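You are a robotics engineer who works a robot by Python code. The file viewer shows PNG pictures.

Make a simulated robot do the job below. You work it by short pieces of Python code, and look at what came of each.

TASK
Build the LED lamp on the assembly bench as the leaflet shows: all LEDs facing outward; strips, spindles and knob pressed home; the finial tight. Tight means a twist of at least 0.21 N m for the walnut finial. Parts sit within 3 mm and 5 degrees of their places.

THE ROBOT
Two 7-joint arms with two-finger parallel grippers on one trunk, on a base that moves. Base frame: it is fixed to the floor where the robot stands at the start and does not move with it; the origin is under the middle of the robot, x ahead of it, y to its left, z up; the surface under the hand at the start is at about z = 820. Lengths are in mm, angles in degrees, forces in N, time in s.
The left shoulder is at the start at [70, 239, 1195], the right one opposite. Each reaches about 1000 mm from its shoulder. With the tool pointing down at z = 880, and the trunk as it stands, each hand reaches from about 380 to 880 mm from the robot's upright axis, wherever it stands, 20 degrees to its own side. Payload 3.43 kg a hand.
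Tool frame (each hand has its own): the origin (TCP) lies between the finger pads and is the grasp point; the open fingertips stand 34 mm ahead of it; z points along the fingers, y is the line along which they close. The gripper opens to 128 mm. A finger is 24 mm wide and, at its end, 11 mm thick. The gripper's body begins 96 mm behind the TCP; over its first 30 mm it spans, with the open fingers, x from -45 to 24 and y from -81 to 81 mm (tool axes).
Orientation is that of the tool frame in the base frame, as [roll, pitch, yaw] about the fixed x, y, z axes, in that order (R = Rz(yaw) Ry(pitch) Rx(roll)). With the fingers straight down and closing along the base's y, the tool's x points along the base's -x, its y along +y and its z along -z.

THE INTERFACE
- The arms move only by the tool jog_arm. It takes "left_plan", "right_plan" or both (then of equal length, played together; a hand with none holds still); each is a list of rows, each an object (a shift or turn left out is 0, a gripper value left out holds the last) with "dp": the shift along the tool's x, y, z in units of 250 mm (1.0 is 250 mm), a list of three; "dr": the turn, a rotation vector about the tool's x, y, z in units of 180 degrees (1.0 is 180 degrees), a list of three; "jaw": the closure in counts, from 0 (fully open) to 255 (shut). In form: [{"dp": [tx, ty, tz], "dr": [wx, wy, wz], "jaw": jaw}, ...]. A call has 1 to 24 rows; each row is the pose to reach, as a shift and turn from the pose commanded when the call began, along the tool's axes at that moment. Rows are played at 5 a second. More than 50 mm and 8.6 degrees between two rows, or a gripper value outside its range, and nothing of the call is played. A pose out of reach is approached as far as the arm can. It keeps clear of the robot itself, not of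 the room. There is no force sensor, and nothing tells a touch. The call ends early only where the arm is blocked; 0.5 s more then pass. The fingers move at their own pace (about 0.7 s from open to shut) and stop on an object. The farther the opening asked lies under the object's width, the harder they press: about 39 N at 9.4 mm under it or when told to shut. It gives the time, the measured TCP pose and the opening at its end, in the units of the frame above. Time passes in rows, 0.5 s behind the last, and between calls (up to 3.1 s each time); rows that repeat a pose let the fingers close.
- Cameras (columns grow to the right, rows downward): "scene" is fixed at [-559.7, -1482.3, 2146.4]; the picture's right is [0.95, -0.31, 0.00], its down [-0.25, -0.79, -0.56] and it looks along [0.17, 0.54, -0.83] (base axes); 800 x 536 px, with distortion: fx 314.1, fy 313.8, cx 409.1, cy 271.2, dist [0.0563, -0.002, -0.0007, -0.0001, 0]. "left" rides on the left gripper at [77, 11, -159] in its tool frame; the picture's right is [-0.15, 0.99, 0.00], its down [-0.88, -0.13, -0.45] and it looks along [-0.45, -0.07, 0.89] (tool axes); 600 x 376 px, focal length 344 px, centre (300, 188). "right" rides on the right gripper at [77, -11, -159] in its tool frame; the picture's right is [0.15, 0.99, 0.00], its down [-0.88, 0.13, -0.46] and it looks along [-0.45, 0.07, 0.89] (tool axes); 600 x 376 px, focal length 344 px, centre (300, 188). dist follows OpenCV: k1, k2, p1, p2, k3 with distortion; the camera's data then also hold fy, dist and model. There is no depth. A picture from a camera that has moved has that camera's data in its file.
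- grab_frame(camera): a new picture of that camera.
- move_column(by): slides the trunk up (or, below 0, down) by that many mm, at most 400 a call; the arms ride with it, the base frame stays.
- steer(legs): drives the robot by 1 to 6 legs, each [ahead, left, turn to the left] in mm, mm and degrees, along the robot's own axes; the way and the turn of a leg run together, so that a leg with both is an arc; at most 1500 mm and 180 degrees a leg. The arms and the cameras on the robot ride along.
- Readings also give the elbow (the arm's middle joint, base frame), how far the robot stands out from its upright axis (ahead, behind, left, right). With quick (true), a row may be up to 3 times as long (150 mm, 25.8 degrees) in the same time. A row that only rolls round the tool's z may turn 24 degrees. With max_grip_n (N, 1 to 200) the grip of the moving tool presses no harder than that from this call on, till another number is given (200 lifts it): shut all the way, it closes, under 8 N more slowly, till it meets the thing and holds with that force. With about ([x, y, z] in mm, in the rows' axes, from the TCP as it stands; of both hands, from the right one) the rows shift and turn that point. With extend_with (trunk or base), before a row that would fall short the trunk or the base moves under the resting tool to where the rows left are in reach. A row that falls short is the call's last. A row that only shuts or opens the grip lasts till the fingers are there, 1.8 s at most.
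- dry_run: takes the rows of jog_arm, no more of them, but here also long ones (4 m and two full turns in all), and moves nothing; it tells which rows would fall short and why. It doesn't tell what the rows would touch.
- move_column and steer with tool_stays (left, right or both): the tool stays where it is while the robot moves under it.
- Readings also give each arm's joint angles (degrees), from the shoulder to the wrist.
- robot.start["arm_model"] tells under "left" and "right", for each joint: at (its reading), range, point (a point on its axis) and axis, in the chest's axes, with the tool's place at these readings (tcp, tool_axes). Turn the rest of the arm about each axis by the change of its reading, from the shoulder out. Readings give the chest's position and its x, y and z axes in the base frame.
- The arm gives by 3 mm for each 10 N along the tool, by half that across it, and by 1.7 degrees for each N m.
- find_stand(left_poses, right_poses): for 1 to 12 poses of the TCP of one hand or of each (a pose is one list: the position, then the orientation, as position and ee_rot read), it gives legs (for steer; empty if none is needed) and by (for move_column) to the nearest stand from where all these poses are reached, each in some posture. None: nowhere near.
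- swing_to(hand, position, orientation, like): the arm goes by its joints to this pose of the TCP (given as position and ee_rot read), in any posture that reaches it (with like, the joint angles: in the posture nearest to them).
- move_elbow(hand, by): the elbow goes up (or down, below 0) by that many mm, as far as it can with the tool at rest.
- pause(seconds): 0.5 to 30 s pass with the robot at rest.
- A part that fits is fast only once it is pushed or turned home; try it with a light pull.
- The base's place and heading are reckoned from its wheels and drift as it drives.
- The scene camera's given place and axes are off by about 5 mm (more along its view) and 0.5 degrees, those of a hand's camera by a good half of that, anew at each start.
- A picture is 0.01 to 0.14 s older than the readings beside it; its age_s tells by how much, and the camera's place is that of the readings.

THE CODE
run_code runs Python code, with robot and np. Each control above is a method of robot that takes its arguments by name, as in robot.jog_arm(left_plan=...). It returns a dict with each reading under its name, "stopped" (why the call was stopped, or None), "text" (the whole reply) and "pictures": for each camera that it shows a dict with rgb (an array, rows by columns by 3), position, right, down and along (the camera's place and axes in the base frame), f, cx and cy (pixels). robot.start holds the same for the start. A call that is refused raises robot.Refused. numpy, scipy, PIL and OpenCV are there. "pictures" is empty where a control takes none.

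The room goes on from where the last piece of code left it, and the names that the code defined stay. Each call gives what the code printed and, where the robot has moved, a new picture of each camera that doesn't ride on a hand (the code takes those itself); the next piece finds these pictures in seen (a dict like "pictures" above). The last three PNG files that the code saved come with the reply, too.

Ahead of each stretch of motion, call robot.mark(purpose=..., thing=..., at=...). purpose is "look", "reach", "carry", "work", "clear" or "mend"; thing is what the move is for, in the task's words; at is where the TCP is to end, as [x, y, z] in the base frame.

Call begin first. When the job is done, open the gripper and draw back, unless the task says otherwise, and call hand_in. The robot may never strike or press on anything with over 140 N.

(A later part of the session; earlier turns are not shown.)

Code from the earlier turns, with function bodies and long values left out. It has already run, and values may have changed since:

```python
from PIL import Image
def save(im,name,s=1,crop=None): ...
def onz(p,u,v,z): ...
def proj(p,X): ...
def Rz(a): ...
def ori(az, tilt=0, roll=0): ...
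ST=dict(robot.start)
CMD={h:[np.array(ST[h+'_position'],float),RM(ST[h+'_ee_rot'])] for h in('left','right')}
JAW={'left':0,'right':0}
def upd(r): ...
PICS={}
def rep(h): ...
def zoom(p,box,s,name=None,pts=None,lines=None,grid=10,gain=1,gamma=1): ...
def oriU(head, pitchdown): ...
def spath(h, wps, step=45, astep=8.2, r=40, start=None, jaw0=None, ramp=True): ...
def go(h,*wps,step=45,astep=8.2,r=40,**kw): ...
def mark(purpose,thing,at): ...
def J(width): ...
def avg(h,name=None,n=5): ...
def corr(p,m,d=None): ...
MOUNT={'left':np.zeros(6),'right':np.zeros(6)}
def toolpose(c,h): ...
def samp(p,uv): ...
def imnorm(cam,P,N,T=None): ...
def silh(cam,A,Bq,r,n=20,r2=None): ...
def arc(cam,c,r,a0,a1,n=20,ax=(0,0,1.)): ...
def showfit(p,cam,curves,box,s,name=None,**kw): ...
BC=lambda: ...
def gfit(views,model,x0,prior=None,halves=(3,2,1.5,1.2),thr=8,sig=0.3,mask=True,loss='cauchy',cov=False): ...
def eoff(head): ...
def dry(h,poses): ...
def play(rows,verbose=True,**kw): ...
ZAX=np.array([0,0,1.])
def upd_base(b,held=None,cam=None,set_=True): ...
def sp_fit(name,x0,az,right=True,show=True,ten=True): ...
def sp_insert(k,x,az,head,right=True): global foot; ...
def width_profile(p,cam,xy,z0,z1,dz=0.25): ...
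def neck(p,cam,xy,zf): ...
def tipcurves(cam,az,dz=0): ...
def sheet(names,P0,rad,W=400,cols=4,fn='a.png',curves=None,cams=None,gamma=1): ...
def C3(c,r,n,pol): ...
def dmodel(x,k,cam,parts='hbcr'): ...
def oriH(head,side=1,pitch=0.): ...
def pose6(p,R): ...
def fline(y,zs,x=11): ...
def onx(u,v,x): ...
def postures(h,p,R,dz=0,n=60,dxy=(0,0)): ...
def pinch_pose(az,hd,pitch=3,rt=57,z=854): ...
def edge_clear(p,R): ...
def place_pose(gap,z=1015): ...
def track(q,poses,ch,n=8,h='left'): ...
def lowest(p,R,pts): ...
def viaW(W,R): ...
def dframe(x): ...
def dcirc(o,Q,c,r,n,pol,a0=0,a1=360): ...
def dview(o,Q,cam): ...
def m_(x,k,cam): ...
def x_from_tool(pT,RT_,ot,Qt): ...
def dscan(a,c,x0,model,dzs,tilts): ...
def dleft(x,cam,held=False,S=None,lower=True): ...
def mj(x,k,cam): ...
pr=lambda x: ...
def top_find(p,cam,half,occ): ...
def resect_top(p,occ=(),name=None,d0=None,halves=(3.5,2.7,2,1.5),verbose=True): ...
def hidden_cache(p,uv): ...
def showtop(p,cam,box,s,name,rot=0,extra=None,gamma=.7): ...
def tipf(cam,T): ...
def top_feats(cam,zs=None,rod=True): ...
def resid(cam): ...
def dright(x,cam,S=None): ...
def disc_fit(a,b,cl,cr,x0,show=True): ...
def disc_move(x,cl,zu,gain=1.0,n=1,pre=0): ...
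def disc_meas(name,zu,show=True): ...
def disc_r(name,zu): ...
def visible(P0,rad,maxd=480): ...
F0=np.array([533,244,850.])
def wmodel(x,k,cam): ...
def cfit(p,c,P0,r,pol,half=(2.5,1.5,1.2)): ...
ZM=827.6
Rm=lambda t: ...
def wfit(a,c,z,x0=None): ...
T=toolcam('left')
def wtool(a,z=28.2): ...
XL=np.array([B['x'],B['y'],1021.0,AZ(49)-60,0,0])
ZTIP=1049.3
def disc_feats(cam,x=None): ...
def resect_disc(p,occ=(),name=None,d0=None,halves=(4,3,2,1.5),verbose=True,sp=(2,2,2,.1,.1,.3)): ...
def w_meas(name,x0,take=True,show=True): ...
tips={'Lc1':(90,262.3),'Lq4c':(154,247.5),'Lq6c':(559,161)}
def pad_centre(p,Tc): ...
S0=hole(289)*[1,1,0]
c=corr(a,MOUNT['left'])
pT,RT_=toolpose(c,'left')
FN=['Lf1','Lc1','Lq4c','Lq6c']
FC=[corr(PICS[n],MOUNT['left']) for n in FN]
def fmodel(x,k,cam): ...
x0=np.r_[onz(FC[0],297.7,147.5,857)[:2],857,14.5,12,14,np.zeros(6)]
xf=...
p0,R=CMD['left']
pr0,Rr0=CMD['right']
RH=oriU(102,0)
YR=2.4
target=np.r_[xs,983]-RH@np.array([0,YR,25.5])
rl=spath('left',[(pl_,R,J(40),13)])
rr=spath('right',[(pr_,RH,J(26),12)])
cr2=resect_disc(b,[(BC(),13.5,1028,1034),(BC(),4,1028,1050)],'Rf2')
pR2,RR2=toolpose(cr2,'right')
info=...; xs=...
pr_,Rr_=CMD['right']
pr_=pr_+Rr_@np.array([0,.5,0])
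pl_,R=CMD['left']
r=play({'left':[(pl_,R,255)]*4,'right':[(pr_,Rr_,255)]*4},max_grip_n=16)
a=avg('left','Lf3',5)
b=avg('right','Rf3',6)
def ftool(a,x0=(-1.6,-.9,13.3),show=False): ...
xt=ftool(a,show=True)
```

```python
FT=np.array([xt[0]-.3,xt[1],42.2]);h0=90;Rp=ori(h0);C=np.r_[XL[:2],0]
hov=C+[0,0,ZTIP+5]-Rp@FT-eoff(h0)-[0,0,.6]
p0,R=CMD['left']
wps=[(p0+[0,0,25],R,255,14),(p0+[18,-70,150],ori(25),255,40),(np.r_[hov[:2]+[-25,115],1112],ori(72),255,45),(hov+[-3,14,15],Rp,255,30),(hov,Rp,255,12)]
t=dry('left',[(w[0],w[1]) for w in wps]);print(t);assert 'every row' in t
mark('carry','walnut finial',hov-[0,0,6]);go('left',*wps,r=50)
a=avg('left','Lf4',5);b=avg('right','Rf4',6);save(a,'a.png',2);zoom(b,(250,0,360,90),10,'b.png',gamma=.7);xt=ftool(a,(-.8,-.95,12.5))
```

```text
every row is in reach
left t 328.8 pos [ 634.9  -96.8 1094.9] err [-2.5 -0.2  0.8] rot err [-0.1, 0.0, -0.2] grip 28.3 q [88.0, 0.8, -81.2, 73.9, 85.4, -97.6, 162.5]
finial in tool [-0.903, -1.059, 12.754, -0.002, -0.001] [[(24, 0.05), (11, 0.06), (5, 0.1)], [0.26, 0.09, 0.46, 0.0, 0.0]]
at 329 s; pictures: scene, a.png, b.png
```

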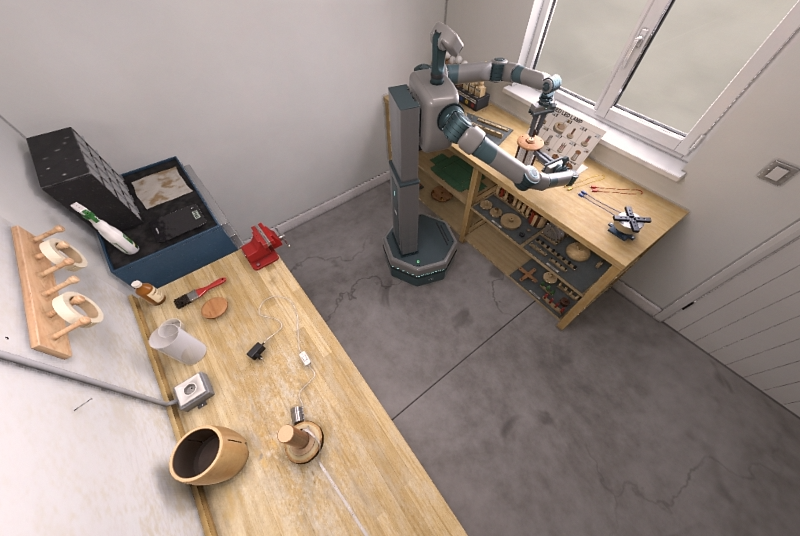

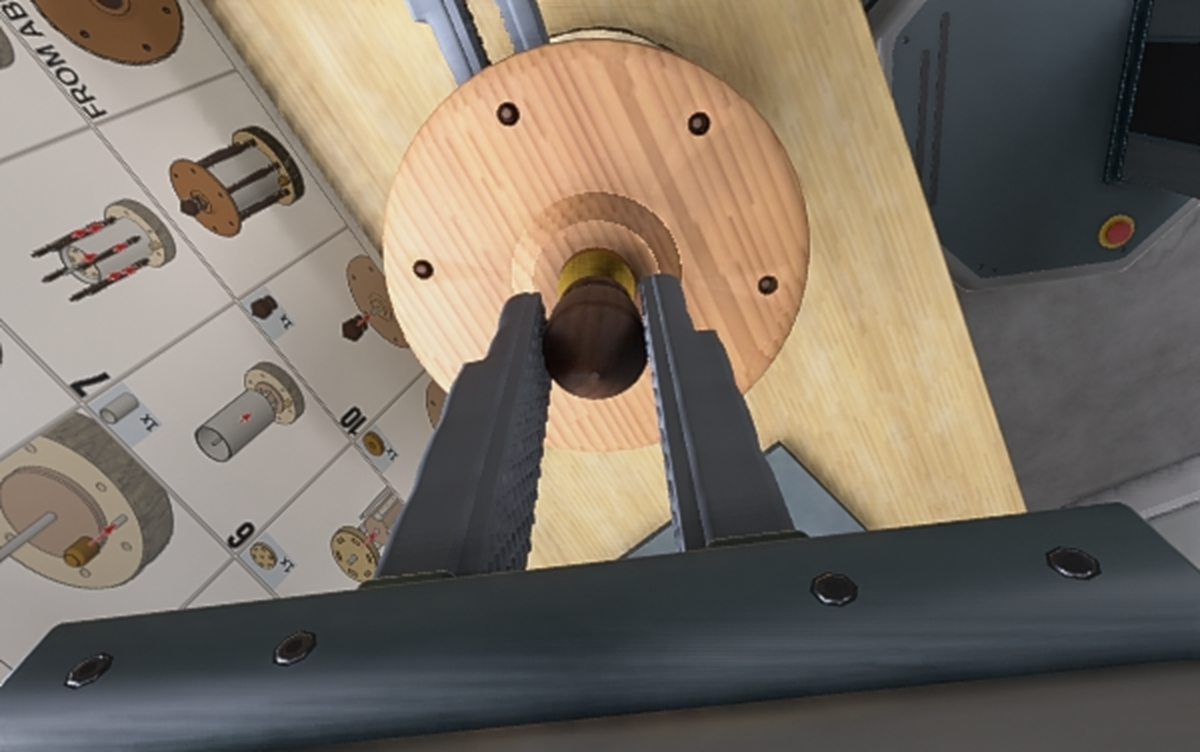

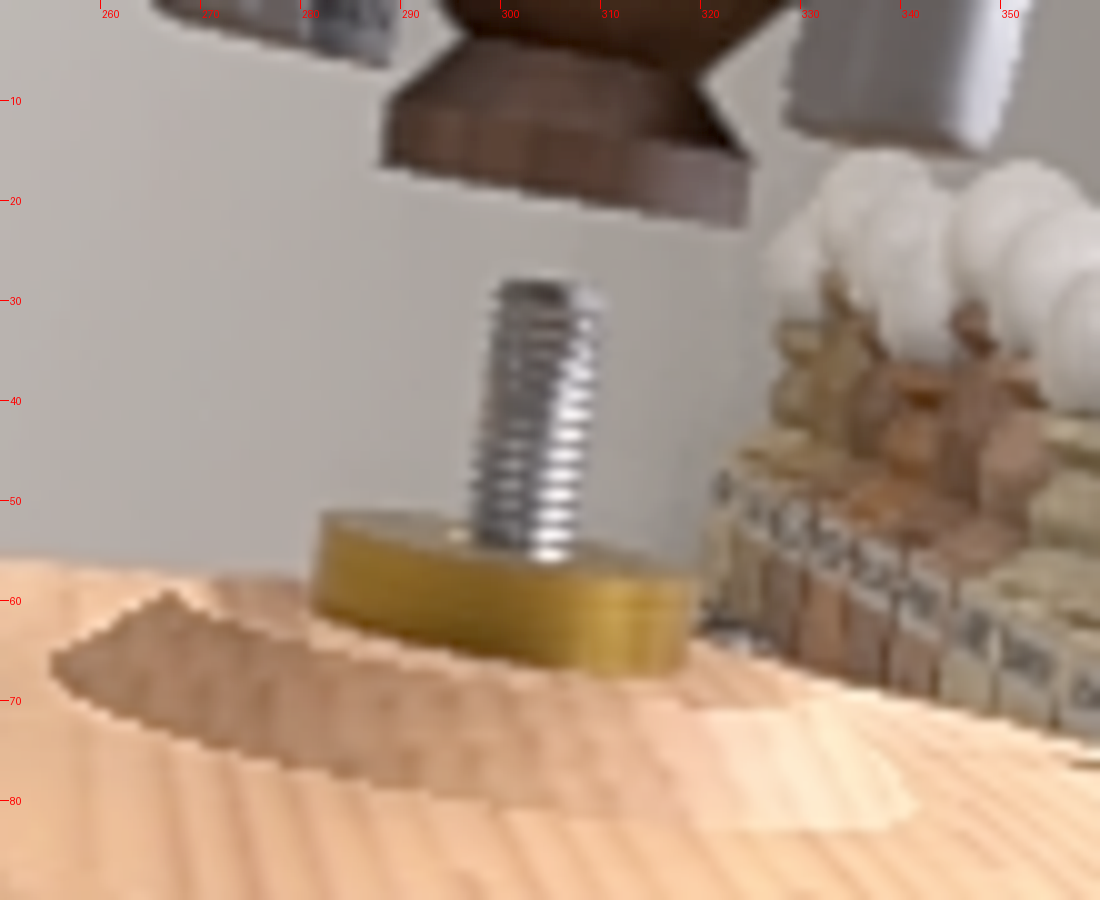

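```python
ZW=1034.0
def fin_right(F,cam,ax=ZAX):
    v=cam['position']-F;m=[(*s_,1) for s_ in silh(cam,F+.8*ax,F+3.4*ax,11.97,4)]
    P,N,T_=arc(cam,F,11.97,-62,62,18,ax);P=P[np.abs(np.linspace(-62,62,18))>24];N=np.tile(-ax,(len(P),1));s=np.cross(ax,v);s/=np.linalg.norm(s)
    return m+[(P,N,np.tile(s,(len(P),1)),1)]
def f_meas(name,zf,take=True,show=True,rod=False):
    global FT
    a,b=(avg('left','L'+name,5),avg('right','R'+name,6)) if take else (PICS['L'+name],PICS['R'+name])
    C=np.r_[XL[:2],0];occ=[(C,15,zf,zf+40),(C,13.5,1028,1034),(C,4,1028,1050)]
    cl=resect_disc(a,occ,'L'+name,verbose=False);cr=resect_disc(b,occ,'R'+name,verbose=False)
    pT,RT_=toolpose(cl,'left');F0_=pT+RT_@FT;ax0=-RT_[:,2]
    def mm(x,k,cam):
        F=np.array(x[:3]);ax=np.array([x[3],x[4],1.]);ax/=np.linalg.norm(ax)
        if k==0: return [(*arc(cam,F+ax*29.4,14.66,125,235,24,ax),1),(*arc(cam,F,11.97,-45,45,14,ax),1),(*arc(cam,F+ax*43.7,1.0,0,330,8,ax),-1)]
        return fin_right(F,cam,ax)
    best=None
    for dz in np.arange(-4,4.1,.5):
        s_=0
        for P,N,T_,pol in fin_right(F0_+[0,0,dz],cr):
            uv,nr=imnorm(cr,P,N,T_);s_+=(samp(b,uv+nr)-samp(b,uv-nr)).mean(1).clip(-20,60).sum()
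        if best is None or s_>best[0]: best=(s_,dz)
    x,info=gfit([(a,cl),(b,cr)],mm,np.r_[F0_+[0,0,best[1]],ax0[:2]],prior=lambda x:(x[3:5]-ax0[:2])*40,halves=(2.5,2,1.5,1.2),thr=6,mask=False,cov=True)
    ft=RT_.T@(x[:3]-pT)
    print('foot offset',(x[:2]-XL[:2]).round(2).tolist(),'z',x[2].round(2),'over tip',(x[2]-ZTIP).round(2),'over washer',(x[2]-ZW).round(2),'tilt deg',np.degrees(x[3:5]).round(2).tolist(),'in tool',ft.round(2).tolist(),'seen-cmd',(pT-CMD['left'][0]).round(1),'med',cl['med'].round(2),cr['med'].round(2))
    if show:
        print(info,cl['d'].round(2).tolist(),cr['d'].round(2).tolist())
        ex=[(*s_,1) for s_ in silh(cr,C+[0,0,1035],C+[0,0,ZTIP],3.8,8)]
        I=Image.new('RGB',(1440,720));I.paste(showfit(a,cl,mm(x,0,cl),(258,120,338,210),8,gamma=.6),(0,0));I.paste(showfit(b,cr,mm(x,1,cr)+ex,(264,0,344,72),10,gamma=.7),(640,0));I.save('c.png')
    return x,cl,cr,ft
x,cl,cr,ft=f_meas('f4',ZTIP+5,take=False)
b=PICS['Rf4'];C=np.r_[XL[:2],0]
xr,info=gfit([(b,cr)],lambda y,k,cam:[(*s_,1) for s_ in silh(cam,np.r_[y[:2],1028.8],np.r_[y[:2],1033],13.08,5)]+[(*silh(cam,np.r_[y[2:4],1036],np.r_[y[2:4],1047],3.65,12)[0],1)],np.r_[XL[:2],XL[:2]],prior=lambda y:[(y[1]-XL[1])*10,(y[3]-XL[1])*10],halves=(2,1.5),thr=6,mask=False);print('washer, rod',(xr-np.r_[XL[:2],XL[:2]]).round(2),info)
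zs=np.arange(1035,1048,.05);g=samp(b,proj(cr,np.r_[XL[:2],0]+np.c_[0*zs+2,0*zs-3,zs])).mean(1);g-=np.polyval(np.polyfit(zs,g,3),zs)
ps=np.arange(.9,3,.01);amp=[abs((g*np.exp(2j*np.pi*zs/p_)).sum()) for p_ in ps];print('pitch',ps[np.argmax(amp)])
```

```text
foot offset [-0.04, -0.25] z 1055.1 over tip 5.8 over washer 21.1 tilt deg [-0.03, 0.11] in tool [-0.82, -1.01, 42.04] seen-cmd [ 0.6 -2.1  3. ] med 0.11 0.17
[[(24, 0.07), (10, 0.06), (5, 0.09)], [(4, 0.0), (4, -0.01), (12, -0.01)], [0.07, 0.08, 0.07, 0.0, 0.0]] [2.68, -1.98, 1.79, -0.01, -0.02, 0.15] [3.85, -1.96, -0.24, -0.12, -0.08, 0.06]
washer, rod [ 0.   0.   0.4 -0. ] [[(5, 0.09), (2, 0.15), (12, -0.04)]]
pitch 1.3300000000000005
at 329 s; pictures: c.png
```

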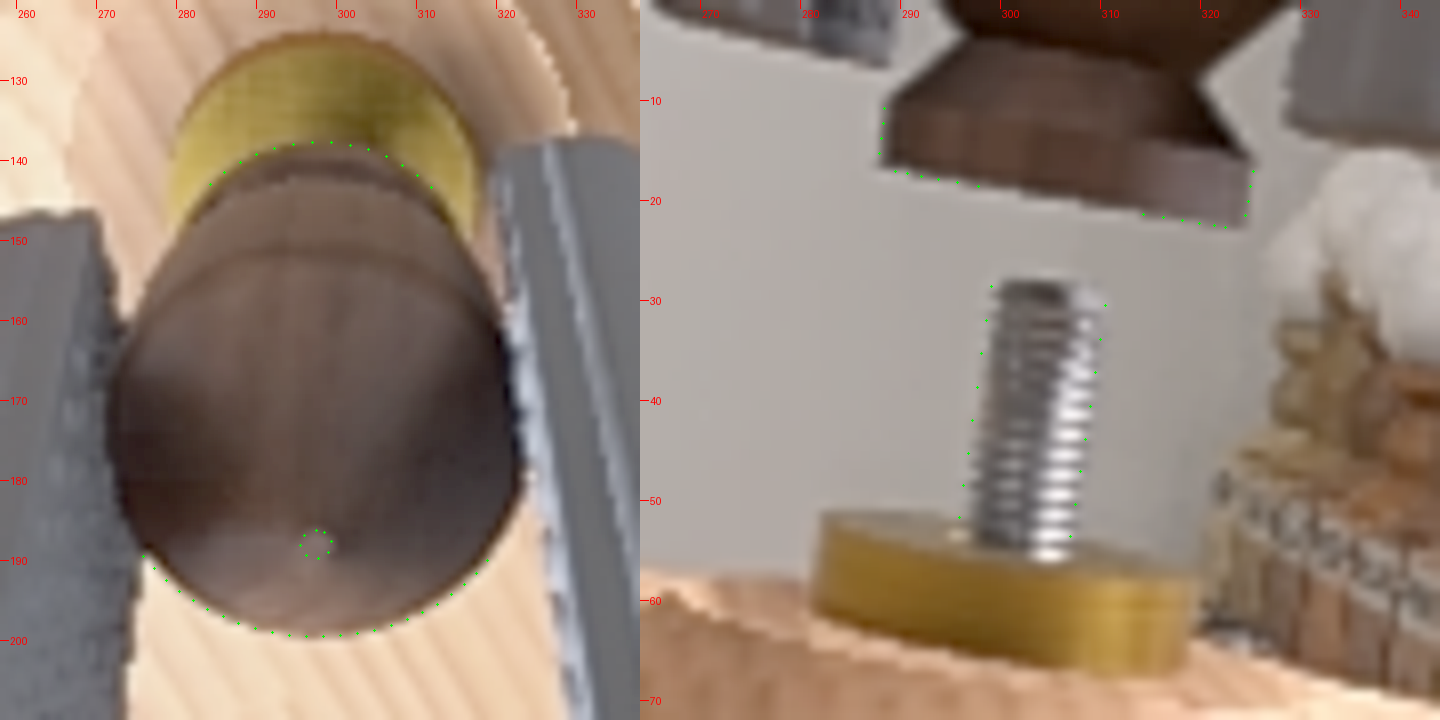

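```python
FT=ft.copy();p0,R=CMD['left'];dl=np.array([.1,.2,0])
play({'left':[(p0+dl+[0,0,z],R,255) for z in(-2,-5,-7.5,-9)]})
x,cl,cr,ft=f_meas('f5',x[2]-9)
```

```text
left t 329.9 pos [ 637.2  -98.1 1085.9] err [-0.3 -1.7  0.8] rot err [-0.1, 0.0, -0.2] grip 28.3 q [87.3, 0.9, -81.5, 73.8, 84.8, -97.1, 162.3]
foot offset [0.95, 0.19] z 1046.61 over tip -2.69 over washer 12.61 tilt deg [0.27, 0.17] in tool [-0.87, -0.89, 42.12] seen-cmd [ 1.7 -1.9  3.6] med 0.12 0.15
[[(24, 0.04), (1, 1.14), (6, 0.11)], [(4, 0.01), (4, 0.04), (12, 0.01)], [0.09, 0.16, 0.08, 0.0, 0.01]] [2.78, -0.76, 1.61, 0.0, -0.02, 0.18] [4.02, -1.85, -0.32, -0.11, -0.07, 0.09]
at 330 s; pictures: scene, c.png
```

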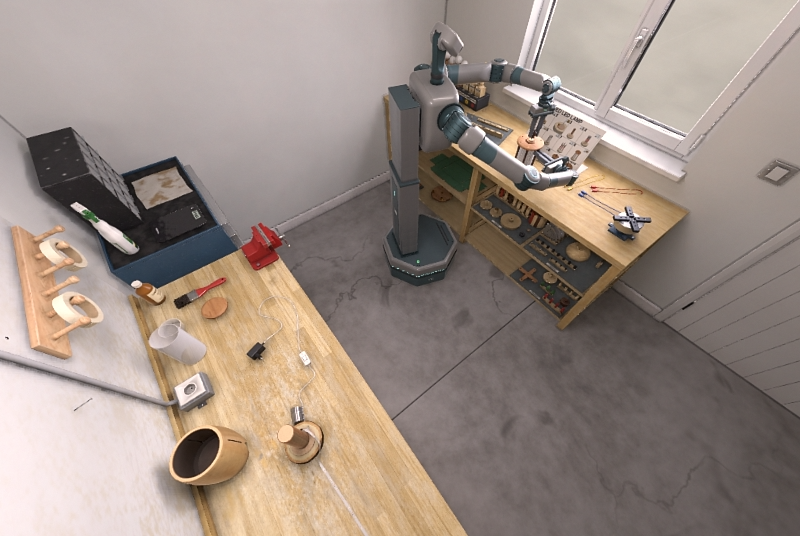

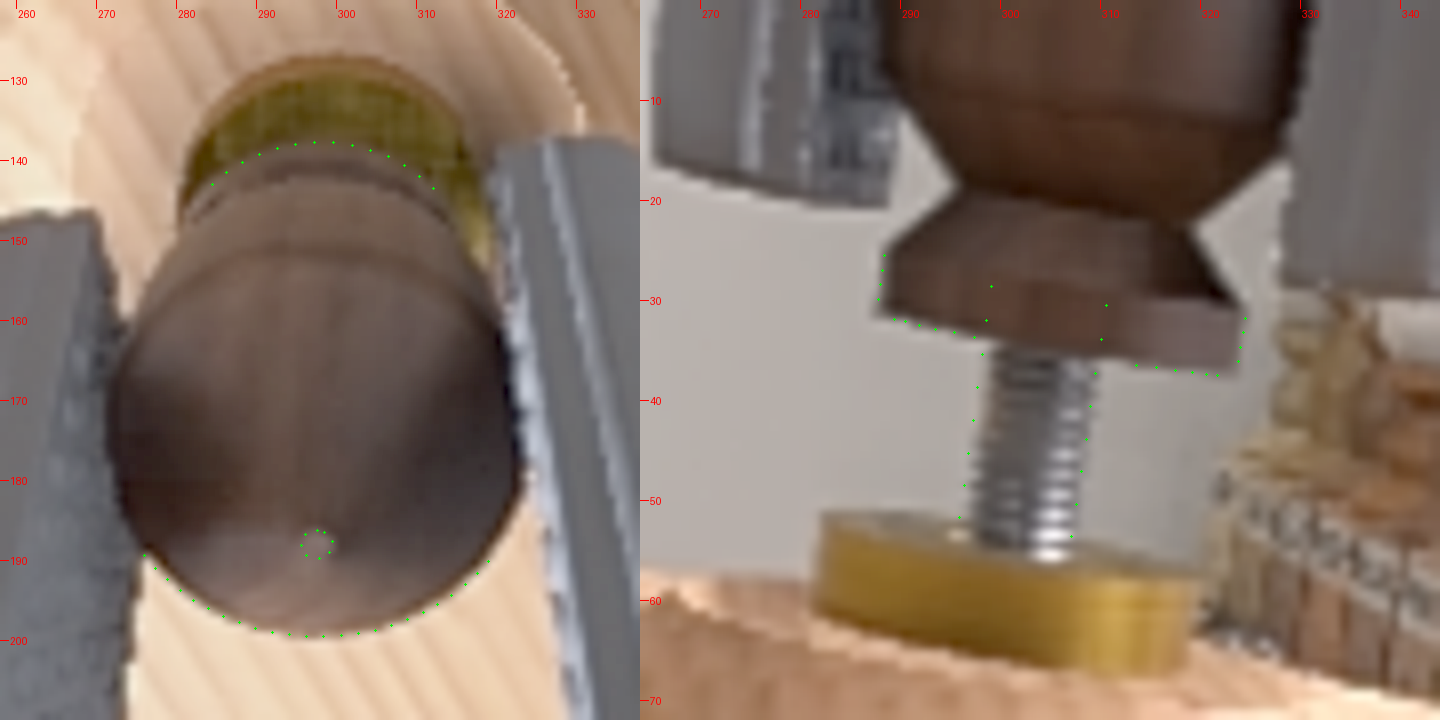

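```python
for i in range(3):
    p0,R=CMD['left'];dl=-np.r_[x[:2]-XL[:2]-[.15,0],0]*.8;z0=x[2];st=min(4,z0-ZW-0.3)
    play({'left':[(p0+dl+[0,0,-st*t],R,255) for t in(.4,1)]})
    x,cl,cr,ft=f_meas('f6%d'%i,z0-st*.7)
    if z0-x[2]<st-1.2: break
print(CMD['left'][0])
```

```text
left t 330.6 pos [ 636.5  -98.2 1082.7] err [-0.4 -1.6  1.6] rot err [0.0, 0.0, -0.2] grip 28.3 q [86.9, 0.9, -81.7, 74.0, 84.5, -96.9, 162.4]
foot offset [0.27, 0.24] z 1042.27 over tip -7.03 over washer 8.27 tilt deg [0.19, 0.1] in tool [-0.89, -0.93, 42.09] seen-cmd [ 1.6 -1.7  3.3] med 0.09 0.16
[[(24, 0.04), (2, 1.17), (6, 0.07)], [(4, -0.06), (4, 0.05), (12, 0.01)], [0.09, 0.15, 0.08, 0.0, 0.01]] [4.01, -2.33, 0.14, -0.01, -0.02, 0.28] [3.94, -1.85, -0.28, -0.12, -0.07, 0.08]
left t 331.2 pos [ 635.8  -98.1 1079.1] err [-1.  -1.3  2. ] rot err [-0.2, 0.0, -0.2] grip 28.3 q [86.7, 1.0, -81.7, 74.1, 84.3, -96.6, 162.5]
foot offset [0.12, -0.68] z 1039.79 over tip -9.51 over washer 5.79 tilt deg [0.26, 0.31] in tool [-0.15, -0.79, 41.32] seen-cmd [ 1.7 -1.7  4. ] med 0.11 0.15
[[(24, 0.02), (0, None), (8, 0.13)], [(4, 0.07), (4, 0.13), (12, -0.03)], [0.09, 0.15, 0.08, 0.0, 0.01]] [3.19, -1.29, 0.22, 0.01, -0.01, 0.18] [4.56, -1.69, -0.36, -0.11, -0.04, 0.23]
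[ 636.8  -96.8 1077.1]
at 331 s; pictures: scene, c.png
```

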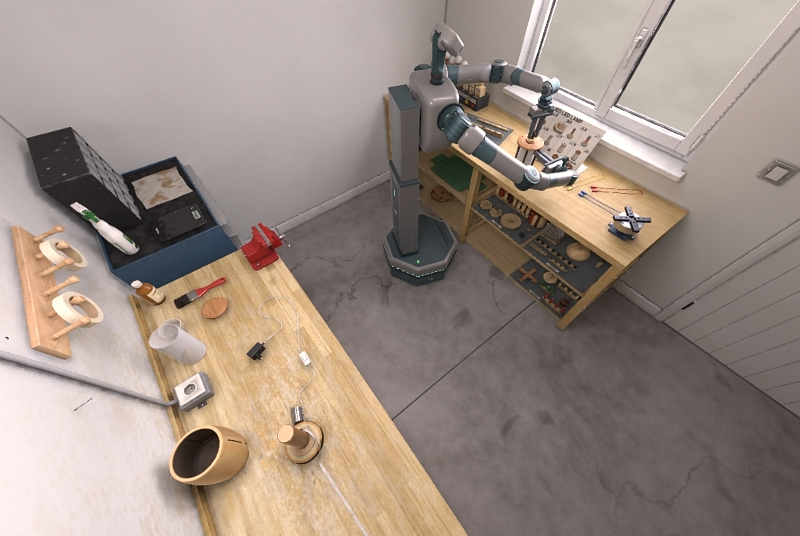

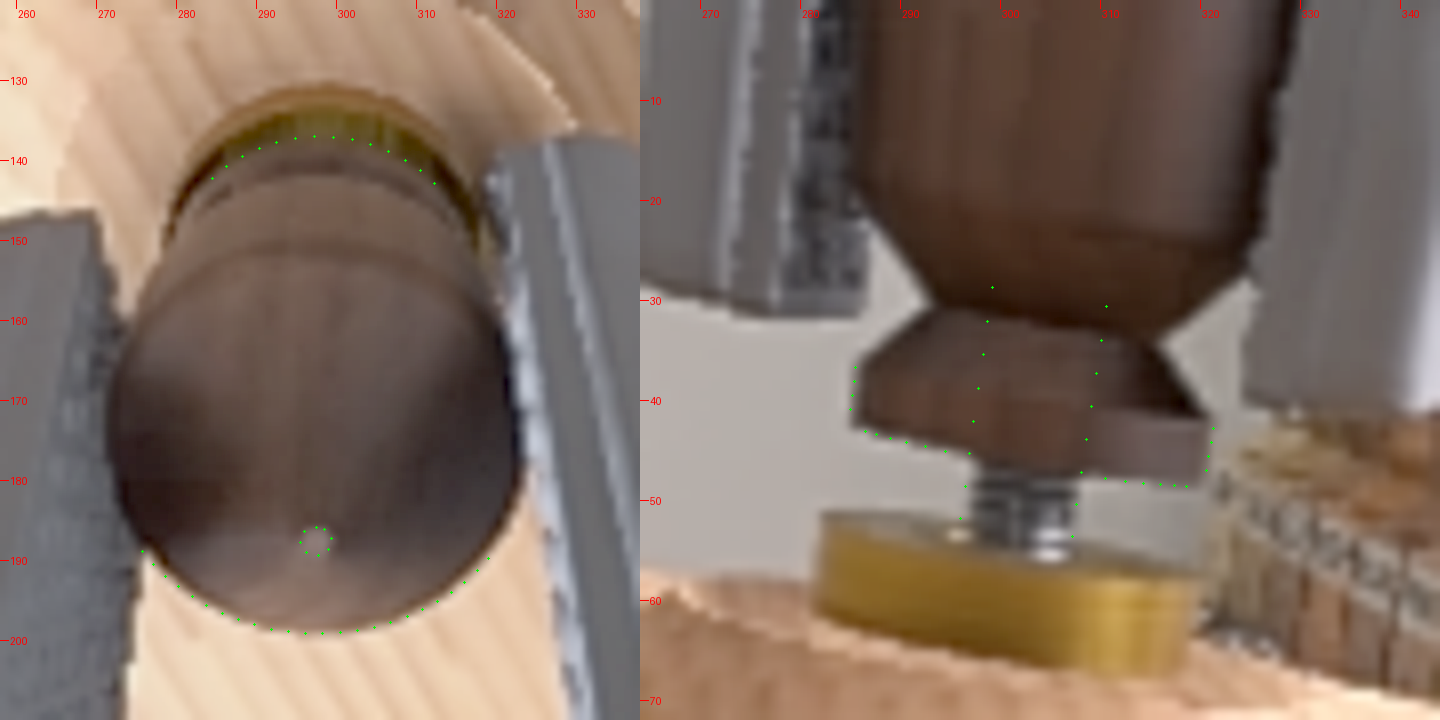

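```python
print(eoff(0),eoff(180))
HEAD=90.
def screw(dth,dz,ftxy,jaw=255,step=24.,d0=(0,0,0),pre=(),post=(),**kw):
    # roll by dth (clockwise > 0) about the finial's axis, sinking dz
    global HEAD
    p0,R0_=CMD['left'];f=np.r_[ftxy,0];n=int(np.ceil(abs(dth)/step-1e-6));rows=[];out=[]
    seq=[(0,z_,j_) for z_,j_ in pre]+[(dth*k/n,dz*k/n+(pre[-1][0] if pre else 0),jaw) for k in range(1,n+1)]
    seq+=[(dth,seq[-1][1]+z_,j_) for z_,j_ in post]
    for i,(th,z_,j_) in enumerate(seq):
        h=HEAD-th;p=p0+ori(HEAD)@f+eoff(HEAD)-ori(h)@f-eoff(h)-[0,0,z_]+np.array(d0)*min(1,(i+1)/2)
        rows.append({'dp':[float(v) for v in R0_.T@(p-p0)/250],'dr':[0,0,float(th/180)],'jaw':float(j_)})
    r=robot.jog_arm(left_plan=rows,**kw);upd(r);HEAD=h;CMD['left']=[p,R0_@Rz(th)];JAW['left']=j_
    if r['stopped']: print(r['text']);raise RuntimeError(r['stopped'])
    rep('left');return r
mark('work','walnut finial',CMD['left'][0]-[0,0,5.8])
try:
    screw(165,0.9,[-.6,-.9],d0=(0,.2,0))
except robot.Refused as e:
    print('refused',e)
else:
    FT=ft.copy();x,cl,cr,ft=f_meas('f7',1039.3)
```

```text
[-0.1  0.6  1.8] [ 3.4 -1.1  1.8]
left t 333.3 pos [ 637.2  -98.8 1078.2] err [ 0. -0.  2.] rot err [0.26, 0.17, -0.3] grip 28.3 q [89.3, 0.7, -86.0, 73.1, 88.0, -93.8, -2.9]
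foot offset [0.32, -0.15] z 1038.26 over tip -11.04 over washer 4.26 tilt deg [0.32, -0.26] in tool [-0.59, -0.96, 42.01] seen-cmd [3.2 1.6 4.1] med 0.11 0.17
[[(24, 0.01), (9, 0.05), (0, None)], [(4, 0.12), (4, 0.12), (12, 0.0)], [0.09, 0.12, 0.07, 0.0, 0.01]] [2.62, 0.76, -0.5, -0.01, -0.0, 0.53] [4.48, -1.44, -0.4, -0.09, -0.04, 0.19]
at 333 s; pictures: scene, c.png
```

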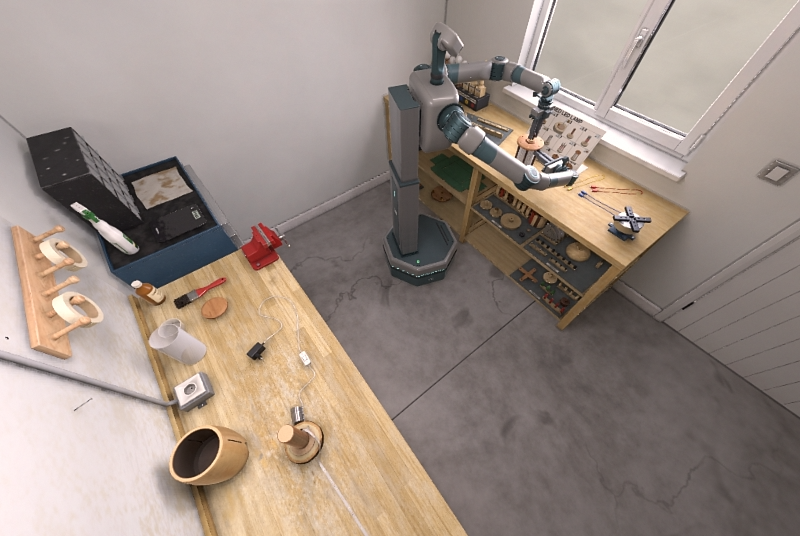

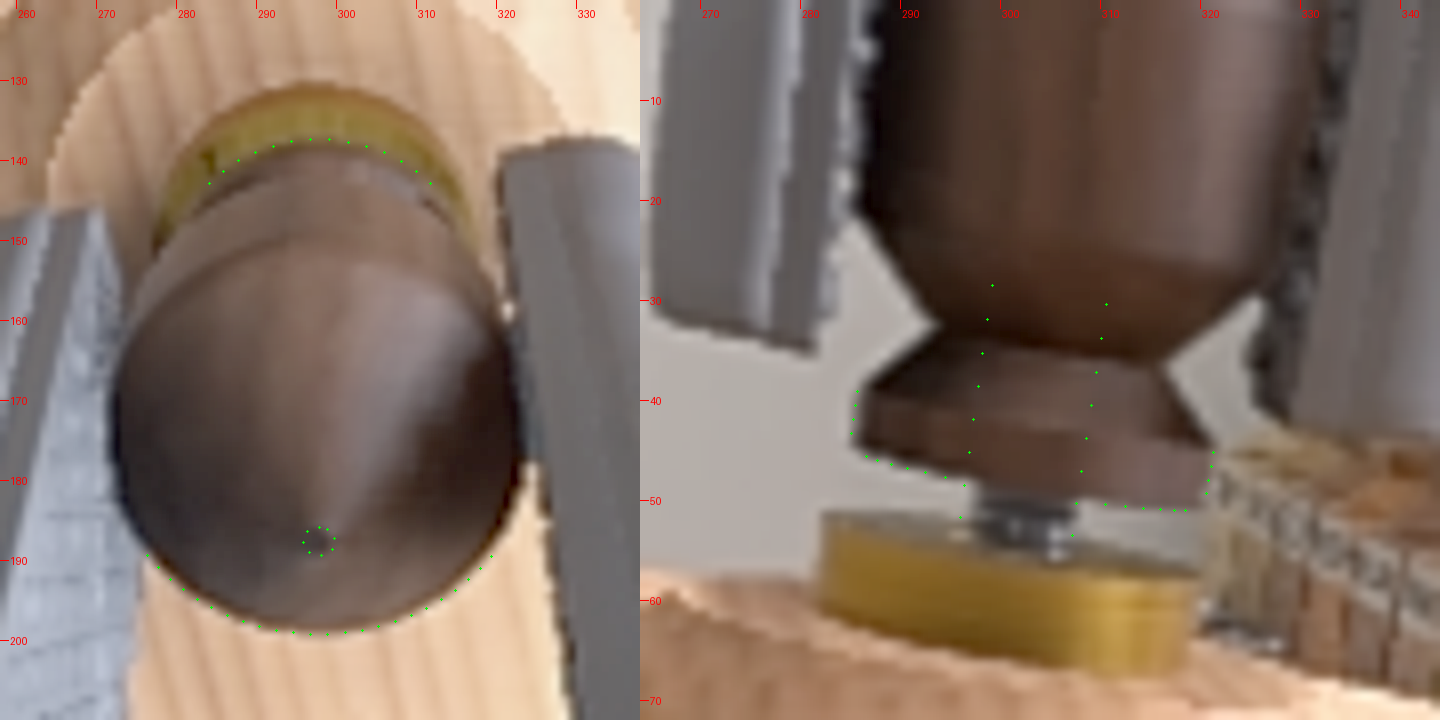

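```python
FT=ft.copy()
screw(160,1.2,[-.6,-.9],d0=(-.1,.1,0))
x,cl,cr,ft=f_meas('f8',1037.2);print(ST["left joints allow a turn about the tool's z of"])
```

```text
left t 335.2 pos [ 636.7  -97.1 1078.1] err [ 0.6 -0.4  3.1] rot err [0.03, -0.22, -0.1] grip 28.3 q [90.0, 1.1, -87.0, 74.0, 88.7, -92.7, -162.3]
foot offset [0.31, -0.47] z 1037.64 over tip -11.66 over washer 3.64 tilt deg [0.24, 0.37] in tool [-0.69, -0.77, 42.27] seen-cmd [ 3.  -2.5  4.9] med 0.13 0.18
[[(24, 0.02), (5, -0.09), (0, None)], [(4, 0.27), (4, 0.65), (12, 0.04)], [0.14, 0.15, 0.09, 0.01, 0.01]] [6.02, -1.02, 0.06, -0.0, -0.01, 0.74] [4.3, -1.36, -0.31, -0.12, -0.09, 0.18]
[0.0, -330.0]
at 335 s; pictures: scene, c.png
```

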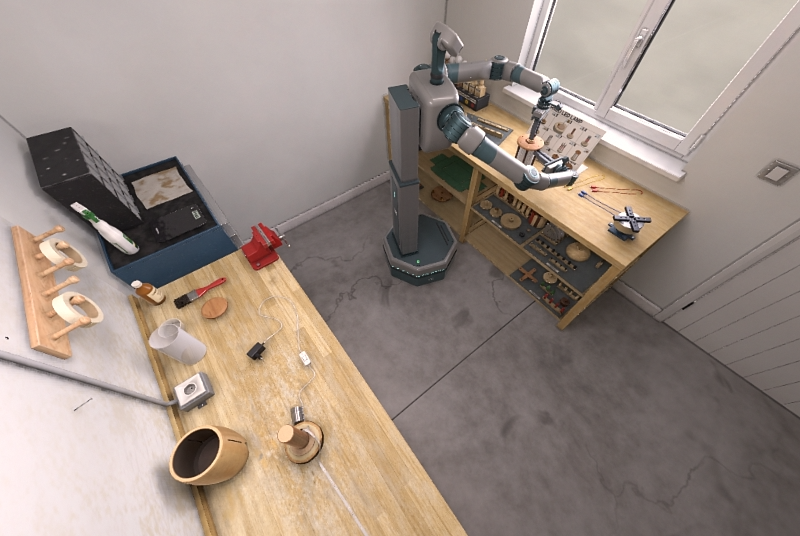

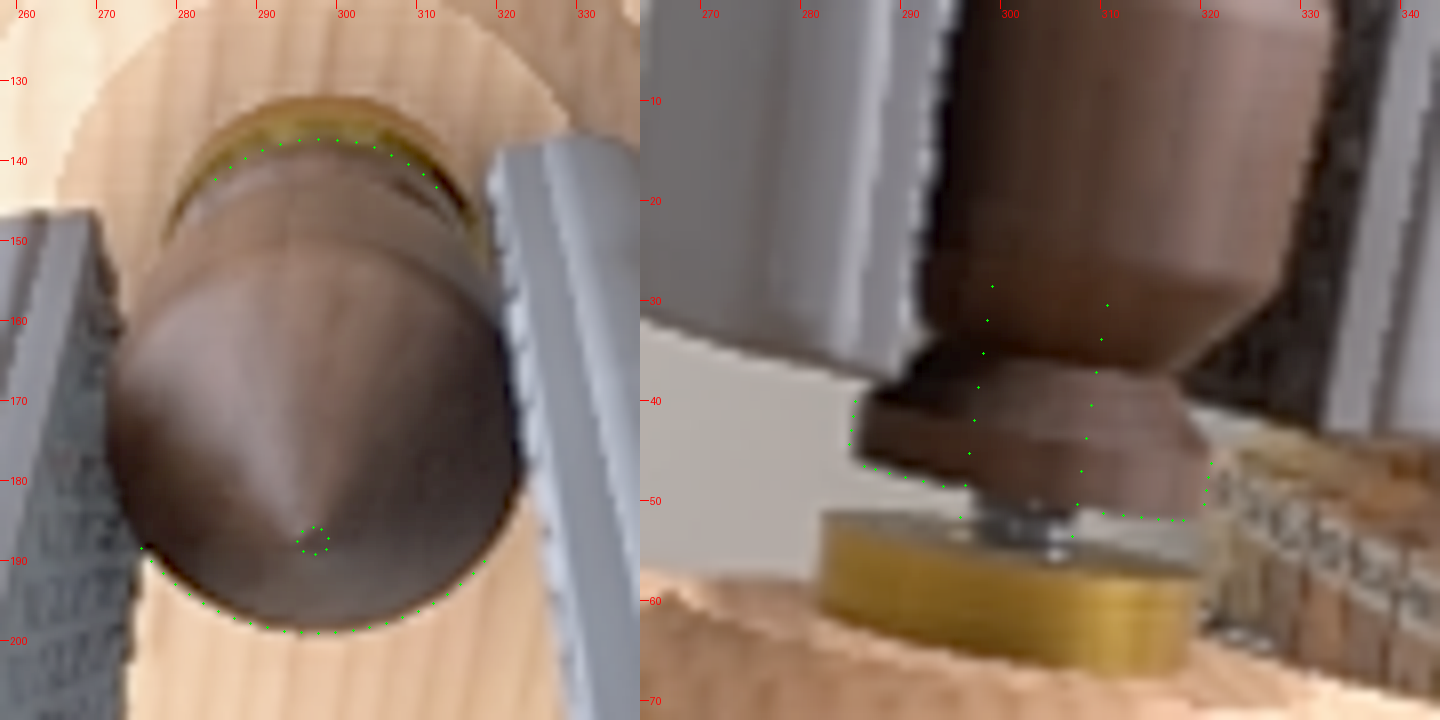

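```python
def stroke(name,dth=325,up=0.0,back=325):
    global FT,x,cl,cr,ft
    screw(-back,0,[-.6,-.9],jaw=J(36),pre=[(-up,255)]*(up>0)+[(-up,J(36))],post=[(0,J(36)),(0,255)])
    g=ST['left_grip_width'];assert 27<g<30,g
    screw(dth,dth/360*1.3,[-.6,-.9])
    z=x[2];x,cl,cr,ft=f_meas(name,x[2]-dth/360*1.3);FT=ft.copy();print('advance',(z-x[2]).round(2))
stroke('f9',up=1.2)
```

```text
left t 339.9 pos [ 637.5  -97.1 1076.7] err [ 0.8 -0.6  0.5] rot err [0.2, -0.1, 0.1] grip 28.2 q [86.8, 0.8, -82.2, 73.8, 84.4, -96.5, 162.5]
left t 343.3 pos [ 636.4  -99.6 1075. ] err [ 0.3 -2.9 -0. ] rot err [-0.14, 0.02, -0.0] grip 27.8 q [89.3, 1.2, -86.3, 74.1, 88.0, -93.2, -162.2]
foot offset [0.24, -1.86] z 1035.89 over tip -13.41 over washer 1.89 tilt deg [-1.04, 5.23] in tool [1.46, -0.17, 41.78] seen-cmd [ 2.3 -1.8  2.6] med 0.15 0.16
[[(24, -0.07), (13, -0.31), (2, -0.12)], [(4, 0.33), (4, 0.21), (12, -0.03)], [0.14, 0.09, 0.09, 0.01, 0.01]] [3.76, -0.95, 0.66, 0.04, -0.02, 0.39] [2.67, -0.9, -1.15, -0.09, -0.05, -0.06]
advance 1.75
at 343 s; pictures: scene, c.png
```

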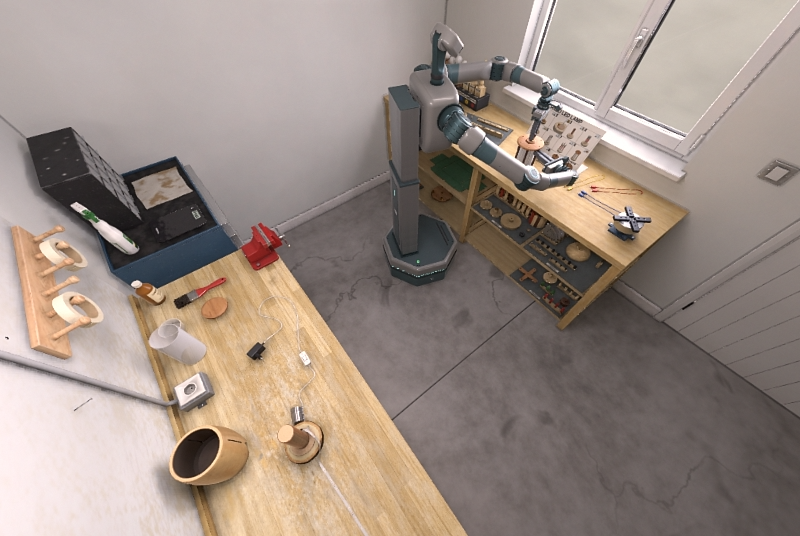

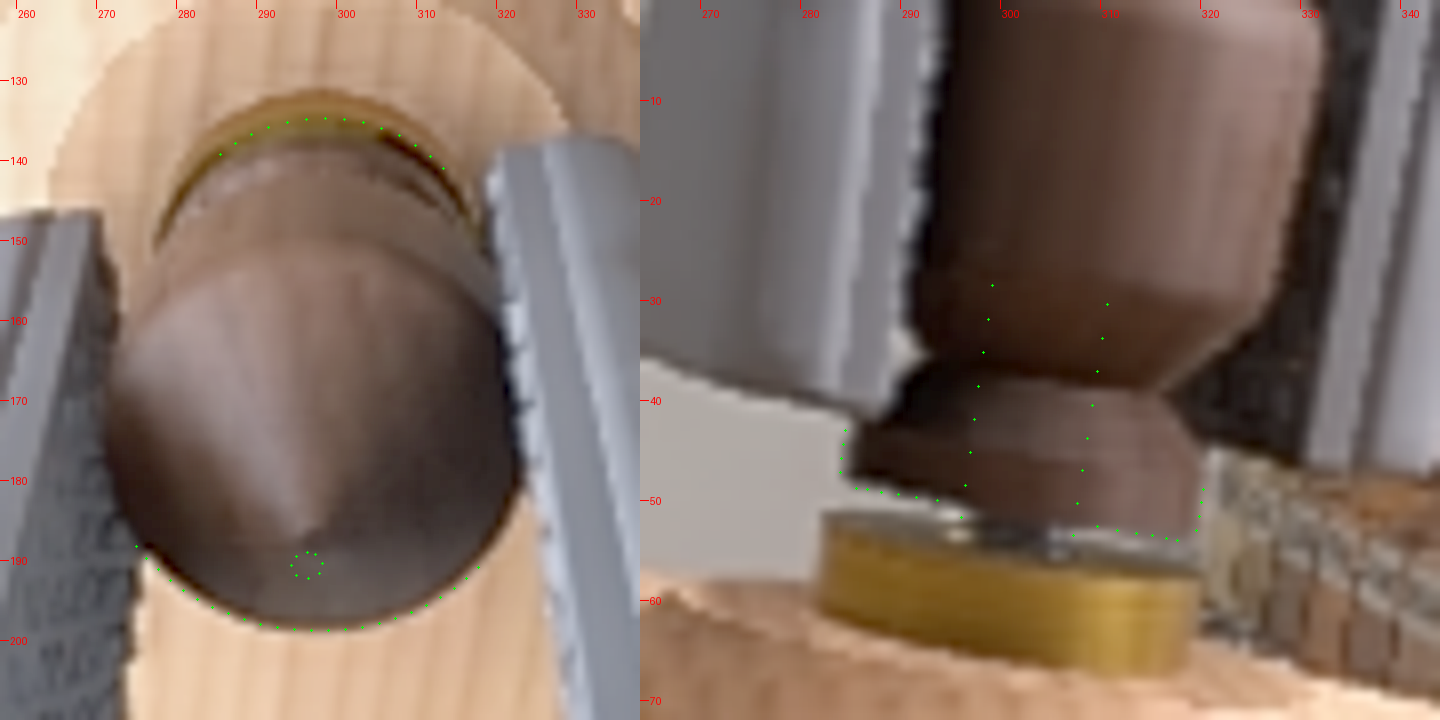

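```python
def gap_r(name,zf,take=False,show=False):
    b=avg('right','R'+name,6) if take else PICS['R'+name];C=np.r_[XL[:2],0]
    cr=resect_disc(b,[(C,15,zf,zf+40),(C,13.5,1028,1034)],'R'+name,verbose=False)
    def mm(y,k,cam):
        F=np.array([y[0],XL[1],y[1]]);v=cam['position']-F;s=np.cross(ZAX,v);s/=np.linalg.norm(s)
        m=fin_right(F,cam)
        return [m[0],m[1],(m[2][0],m[2][1],m[2][2],1)]
    y,info=gfit([(b,cr)],mm,[XL[0]+.3,zf],halves=(2,1.5,1.2),thr=6,mask=False)
    print(name,'x offset',(y[0]-XL[0]).round(2),'foot over washer',(y[1]-ZW).round(2),info)
    if show: showfit(b,cr,mm(y,0,cr),(264,10,344,75),14,'c.png',gamma=.7)
    return y[1]
for n,z in(('f61',1039.8),('f7',1038.3),('f8',1037.6),('f9',1036.4)): zf=gap_r(n,z,show=n=='f9')
I=Image.new('RGB',(1200,752));I.paste(Image.fromarray(PICS['Rf9']['rgb']),(0,0));I.paste(Image.fromarray(PICS['Lf9']['rgb']),(600,0));I.paste(Image.fromarray(PICS['Rf8']['rgb']),(0,376));I.paste(Image.fromarray(PICS['Lf8']['rgb']),(600,376));I.save('a.png')
```

```text
f61 x offset 0.0 foot over washer 5.79 [[(4, 0.03), (4, 0.03), (12, -0.02)]]
f7 x offset 0.31 foot over washer 4.2 [[(4, 0.08), (4, 0.12), (12, -0.02)]]
f8 x offset 0.28 foot over washer 3.64 [[(4, 0.15), (4, 0.66), (12, -0.02)]]
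f9 x offset -0.07 foot over washer 2.53 [[(4, 0.17), (4, 0.25), (12, 0.02)]]
at 343 s; pictures: c.png, a.png
```

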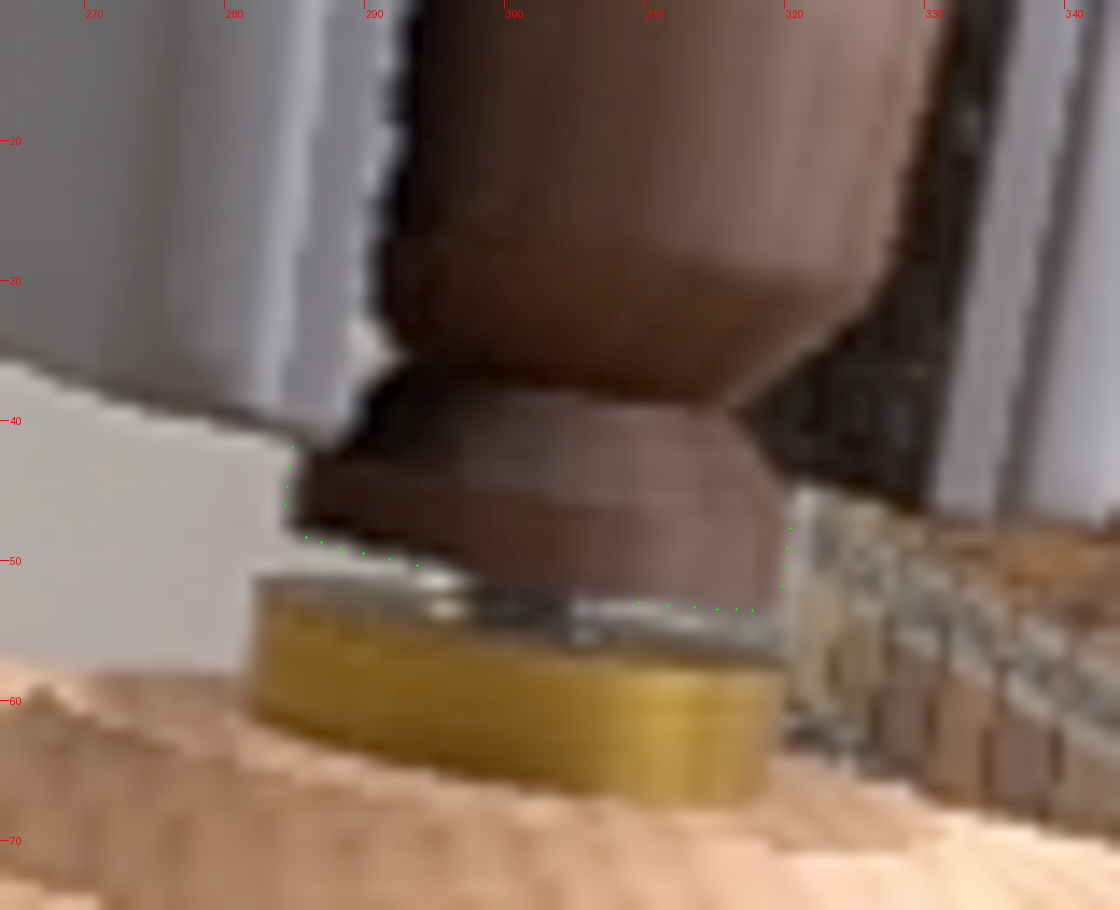

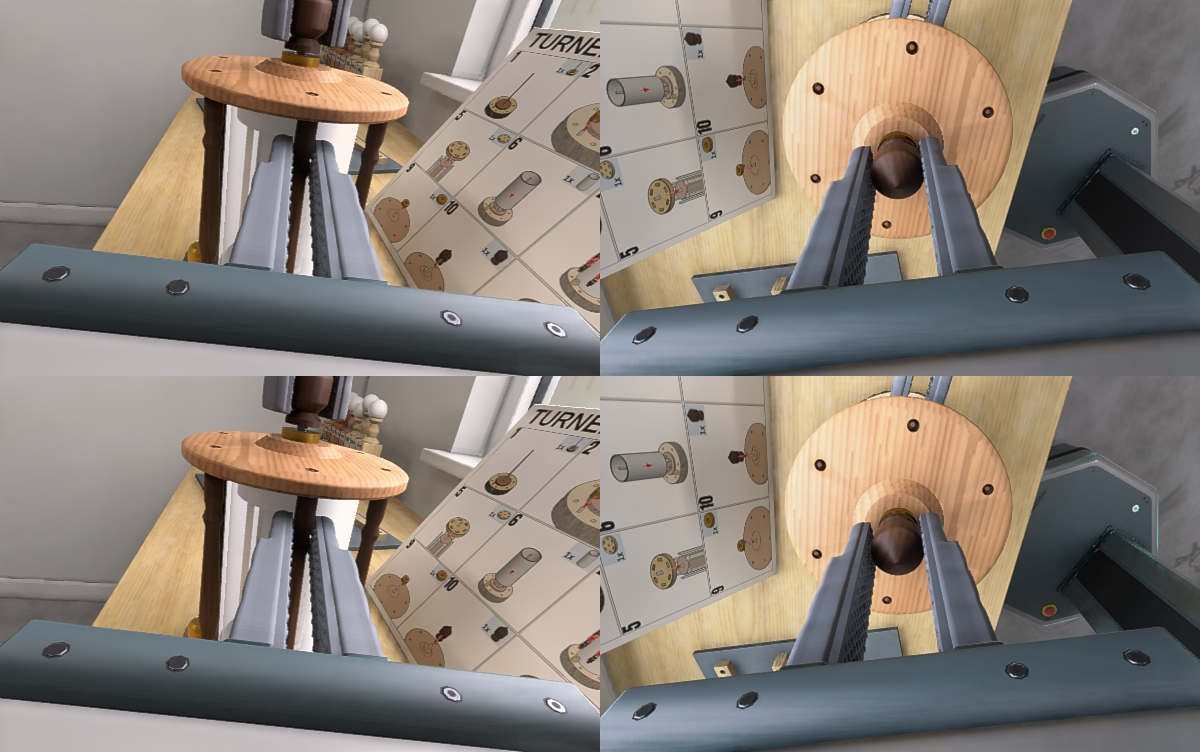

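```python
def stroke(name,zf,dth=325,up=0.0,back=325):
    screw(-back,0,[-.6,-.9],jaw=J(36),pre=[(-up,255)]*(up>0)+[(-up,J(36))],post=[(0,J(36)),(0,255)])
    g=ST['left_grip_width'];assert 27<g<30,g
    screw(dth,dth/360*1.25,[-.6,-.9]);avg('left','L'+name,5)
    return gap_r(name,zf-dth/360*1.25,take=True,show=True)
zf=stroke('f10',zf)
```

```text
left t 347.8 pos [ 638.   -97.4 1074. ] err [ 1.3 -0.9 -1. ] rot err [0.2, -0.0, 0.0] grip 28.3 q [87.1, 0.9, -82.7, 73.7, 84.9, -96.2, 162.4]
left t 351.2 pos [ 635.2  -96.6 1074.6] err [-0.9  0.1  0.7] rot err [0.08, 0.06, 0.0] grip 28.3 q [89.3, 1.2, -86.8, 74.1, 88.3, -92.8, -162.3]
f10 x offset -0.04 foot over washer 1.51 [[(4, 0.1), (4, 0.16), (7, 0.05)]]
at 351 s; pictures: scene, c.png
```

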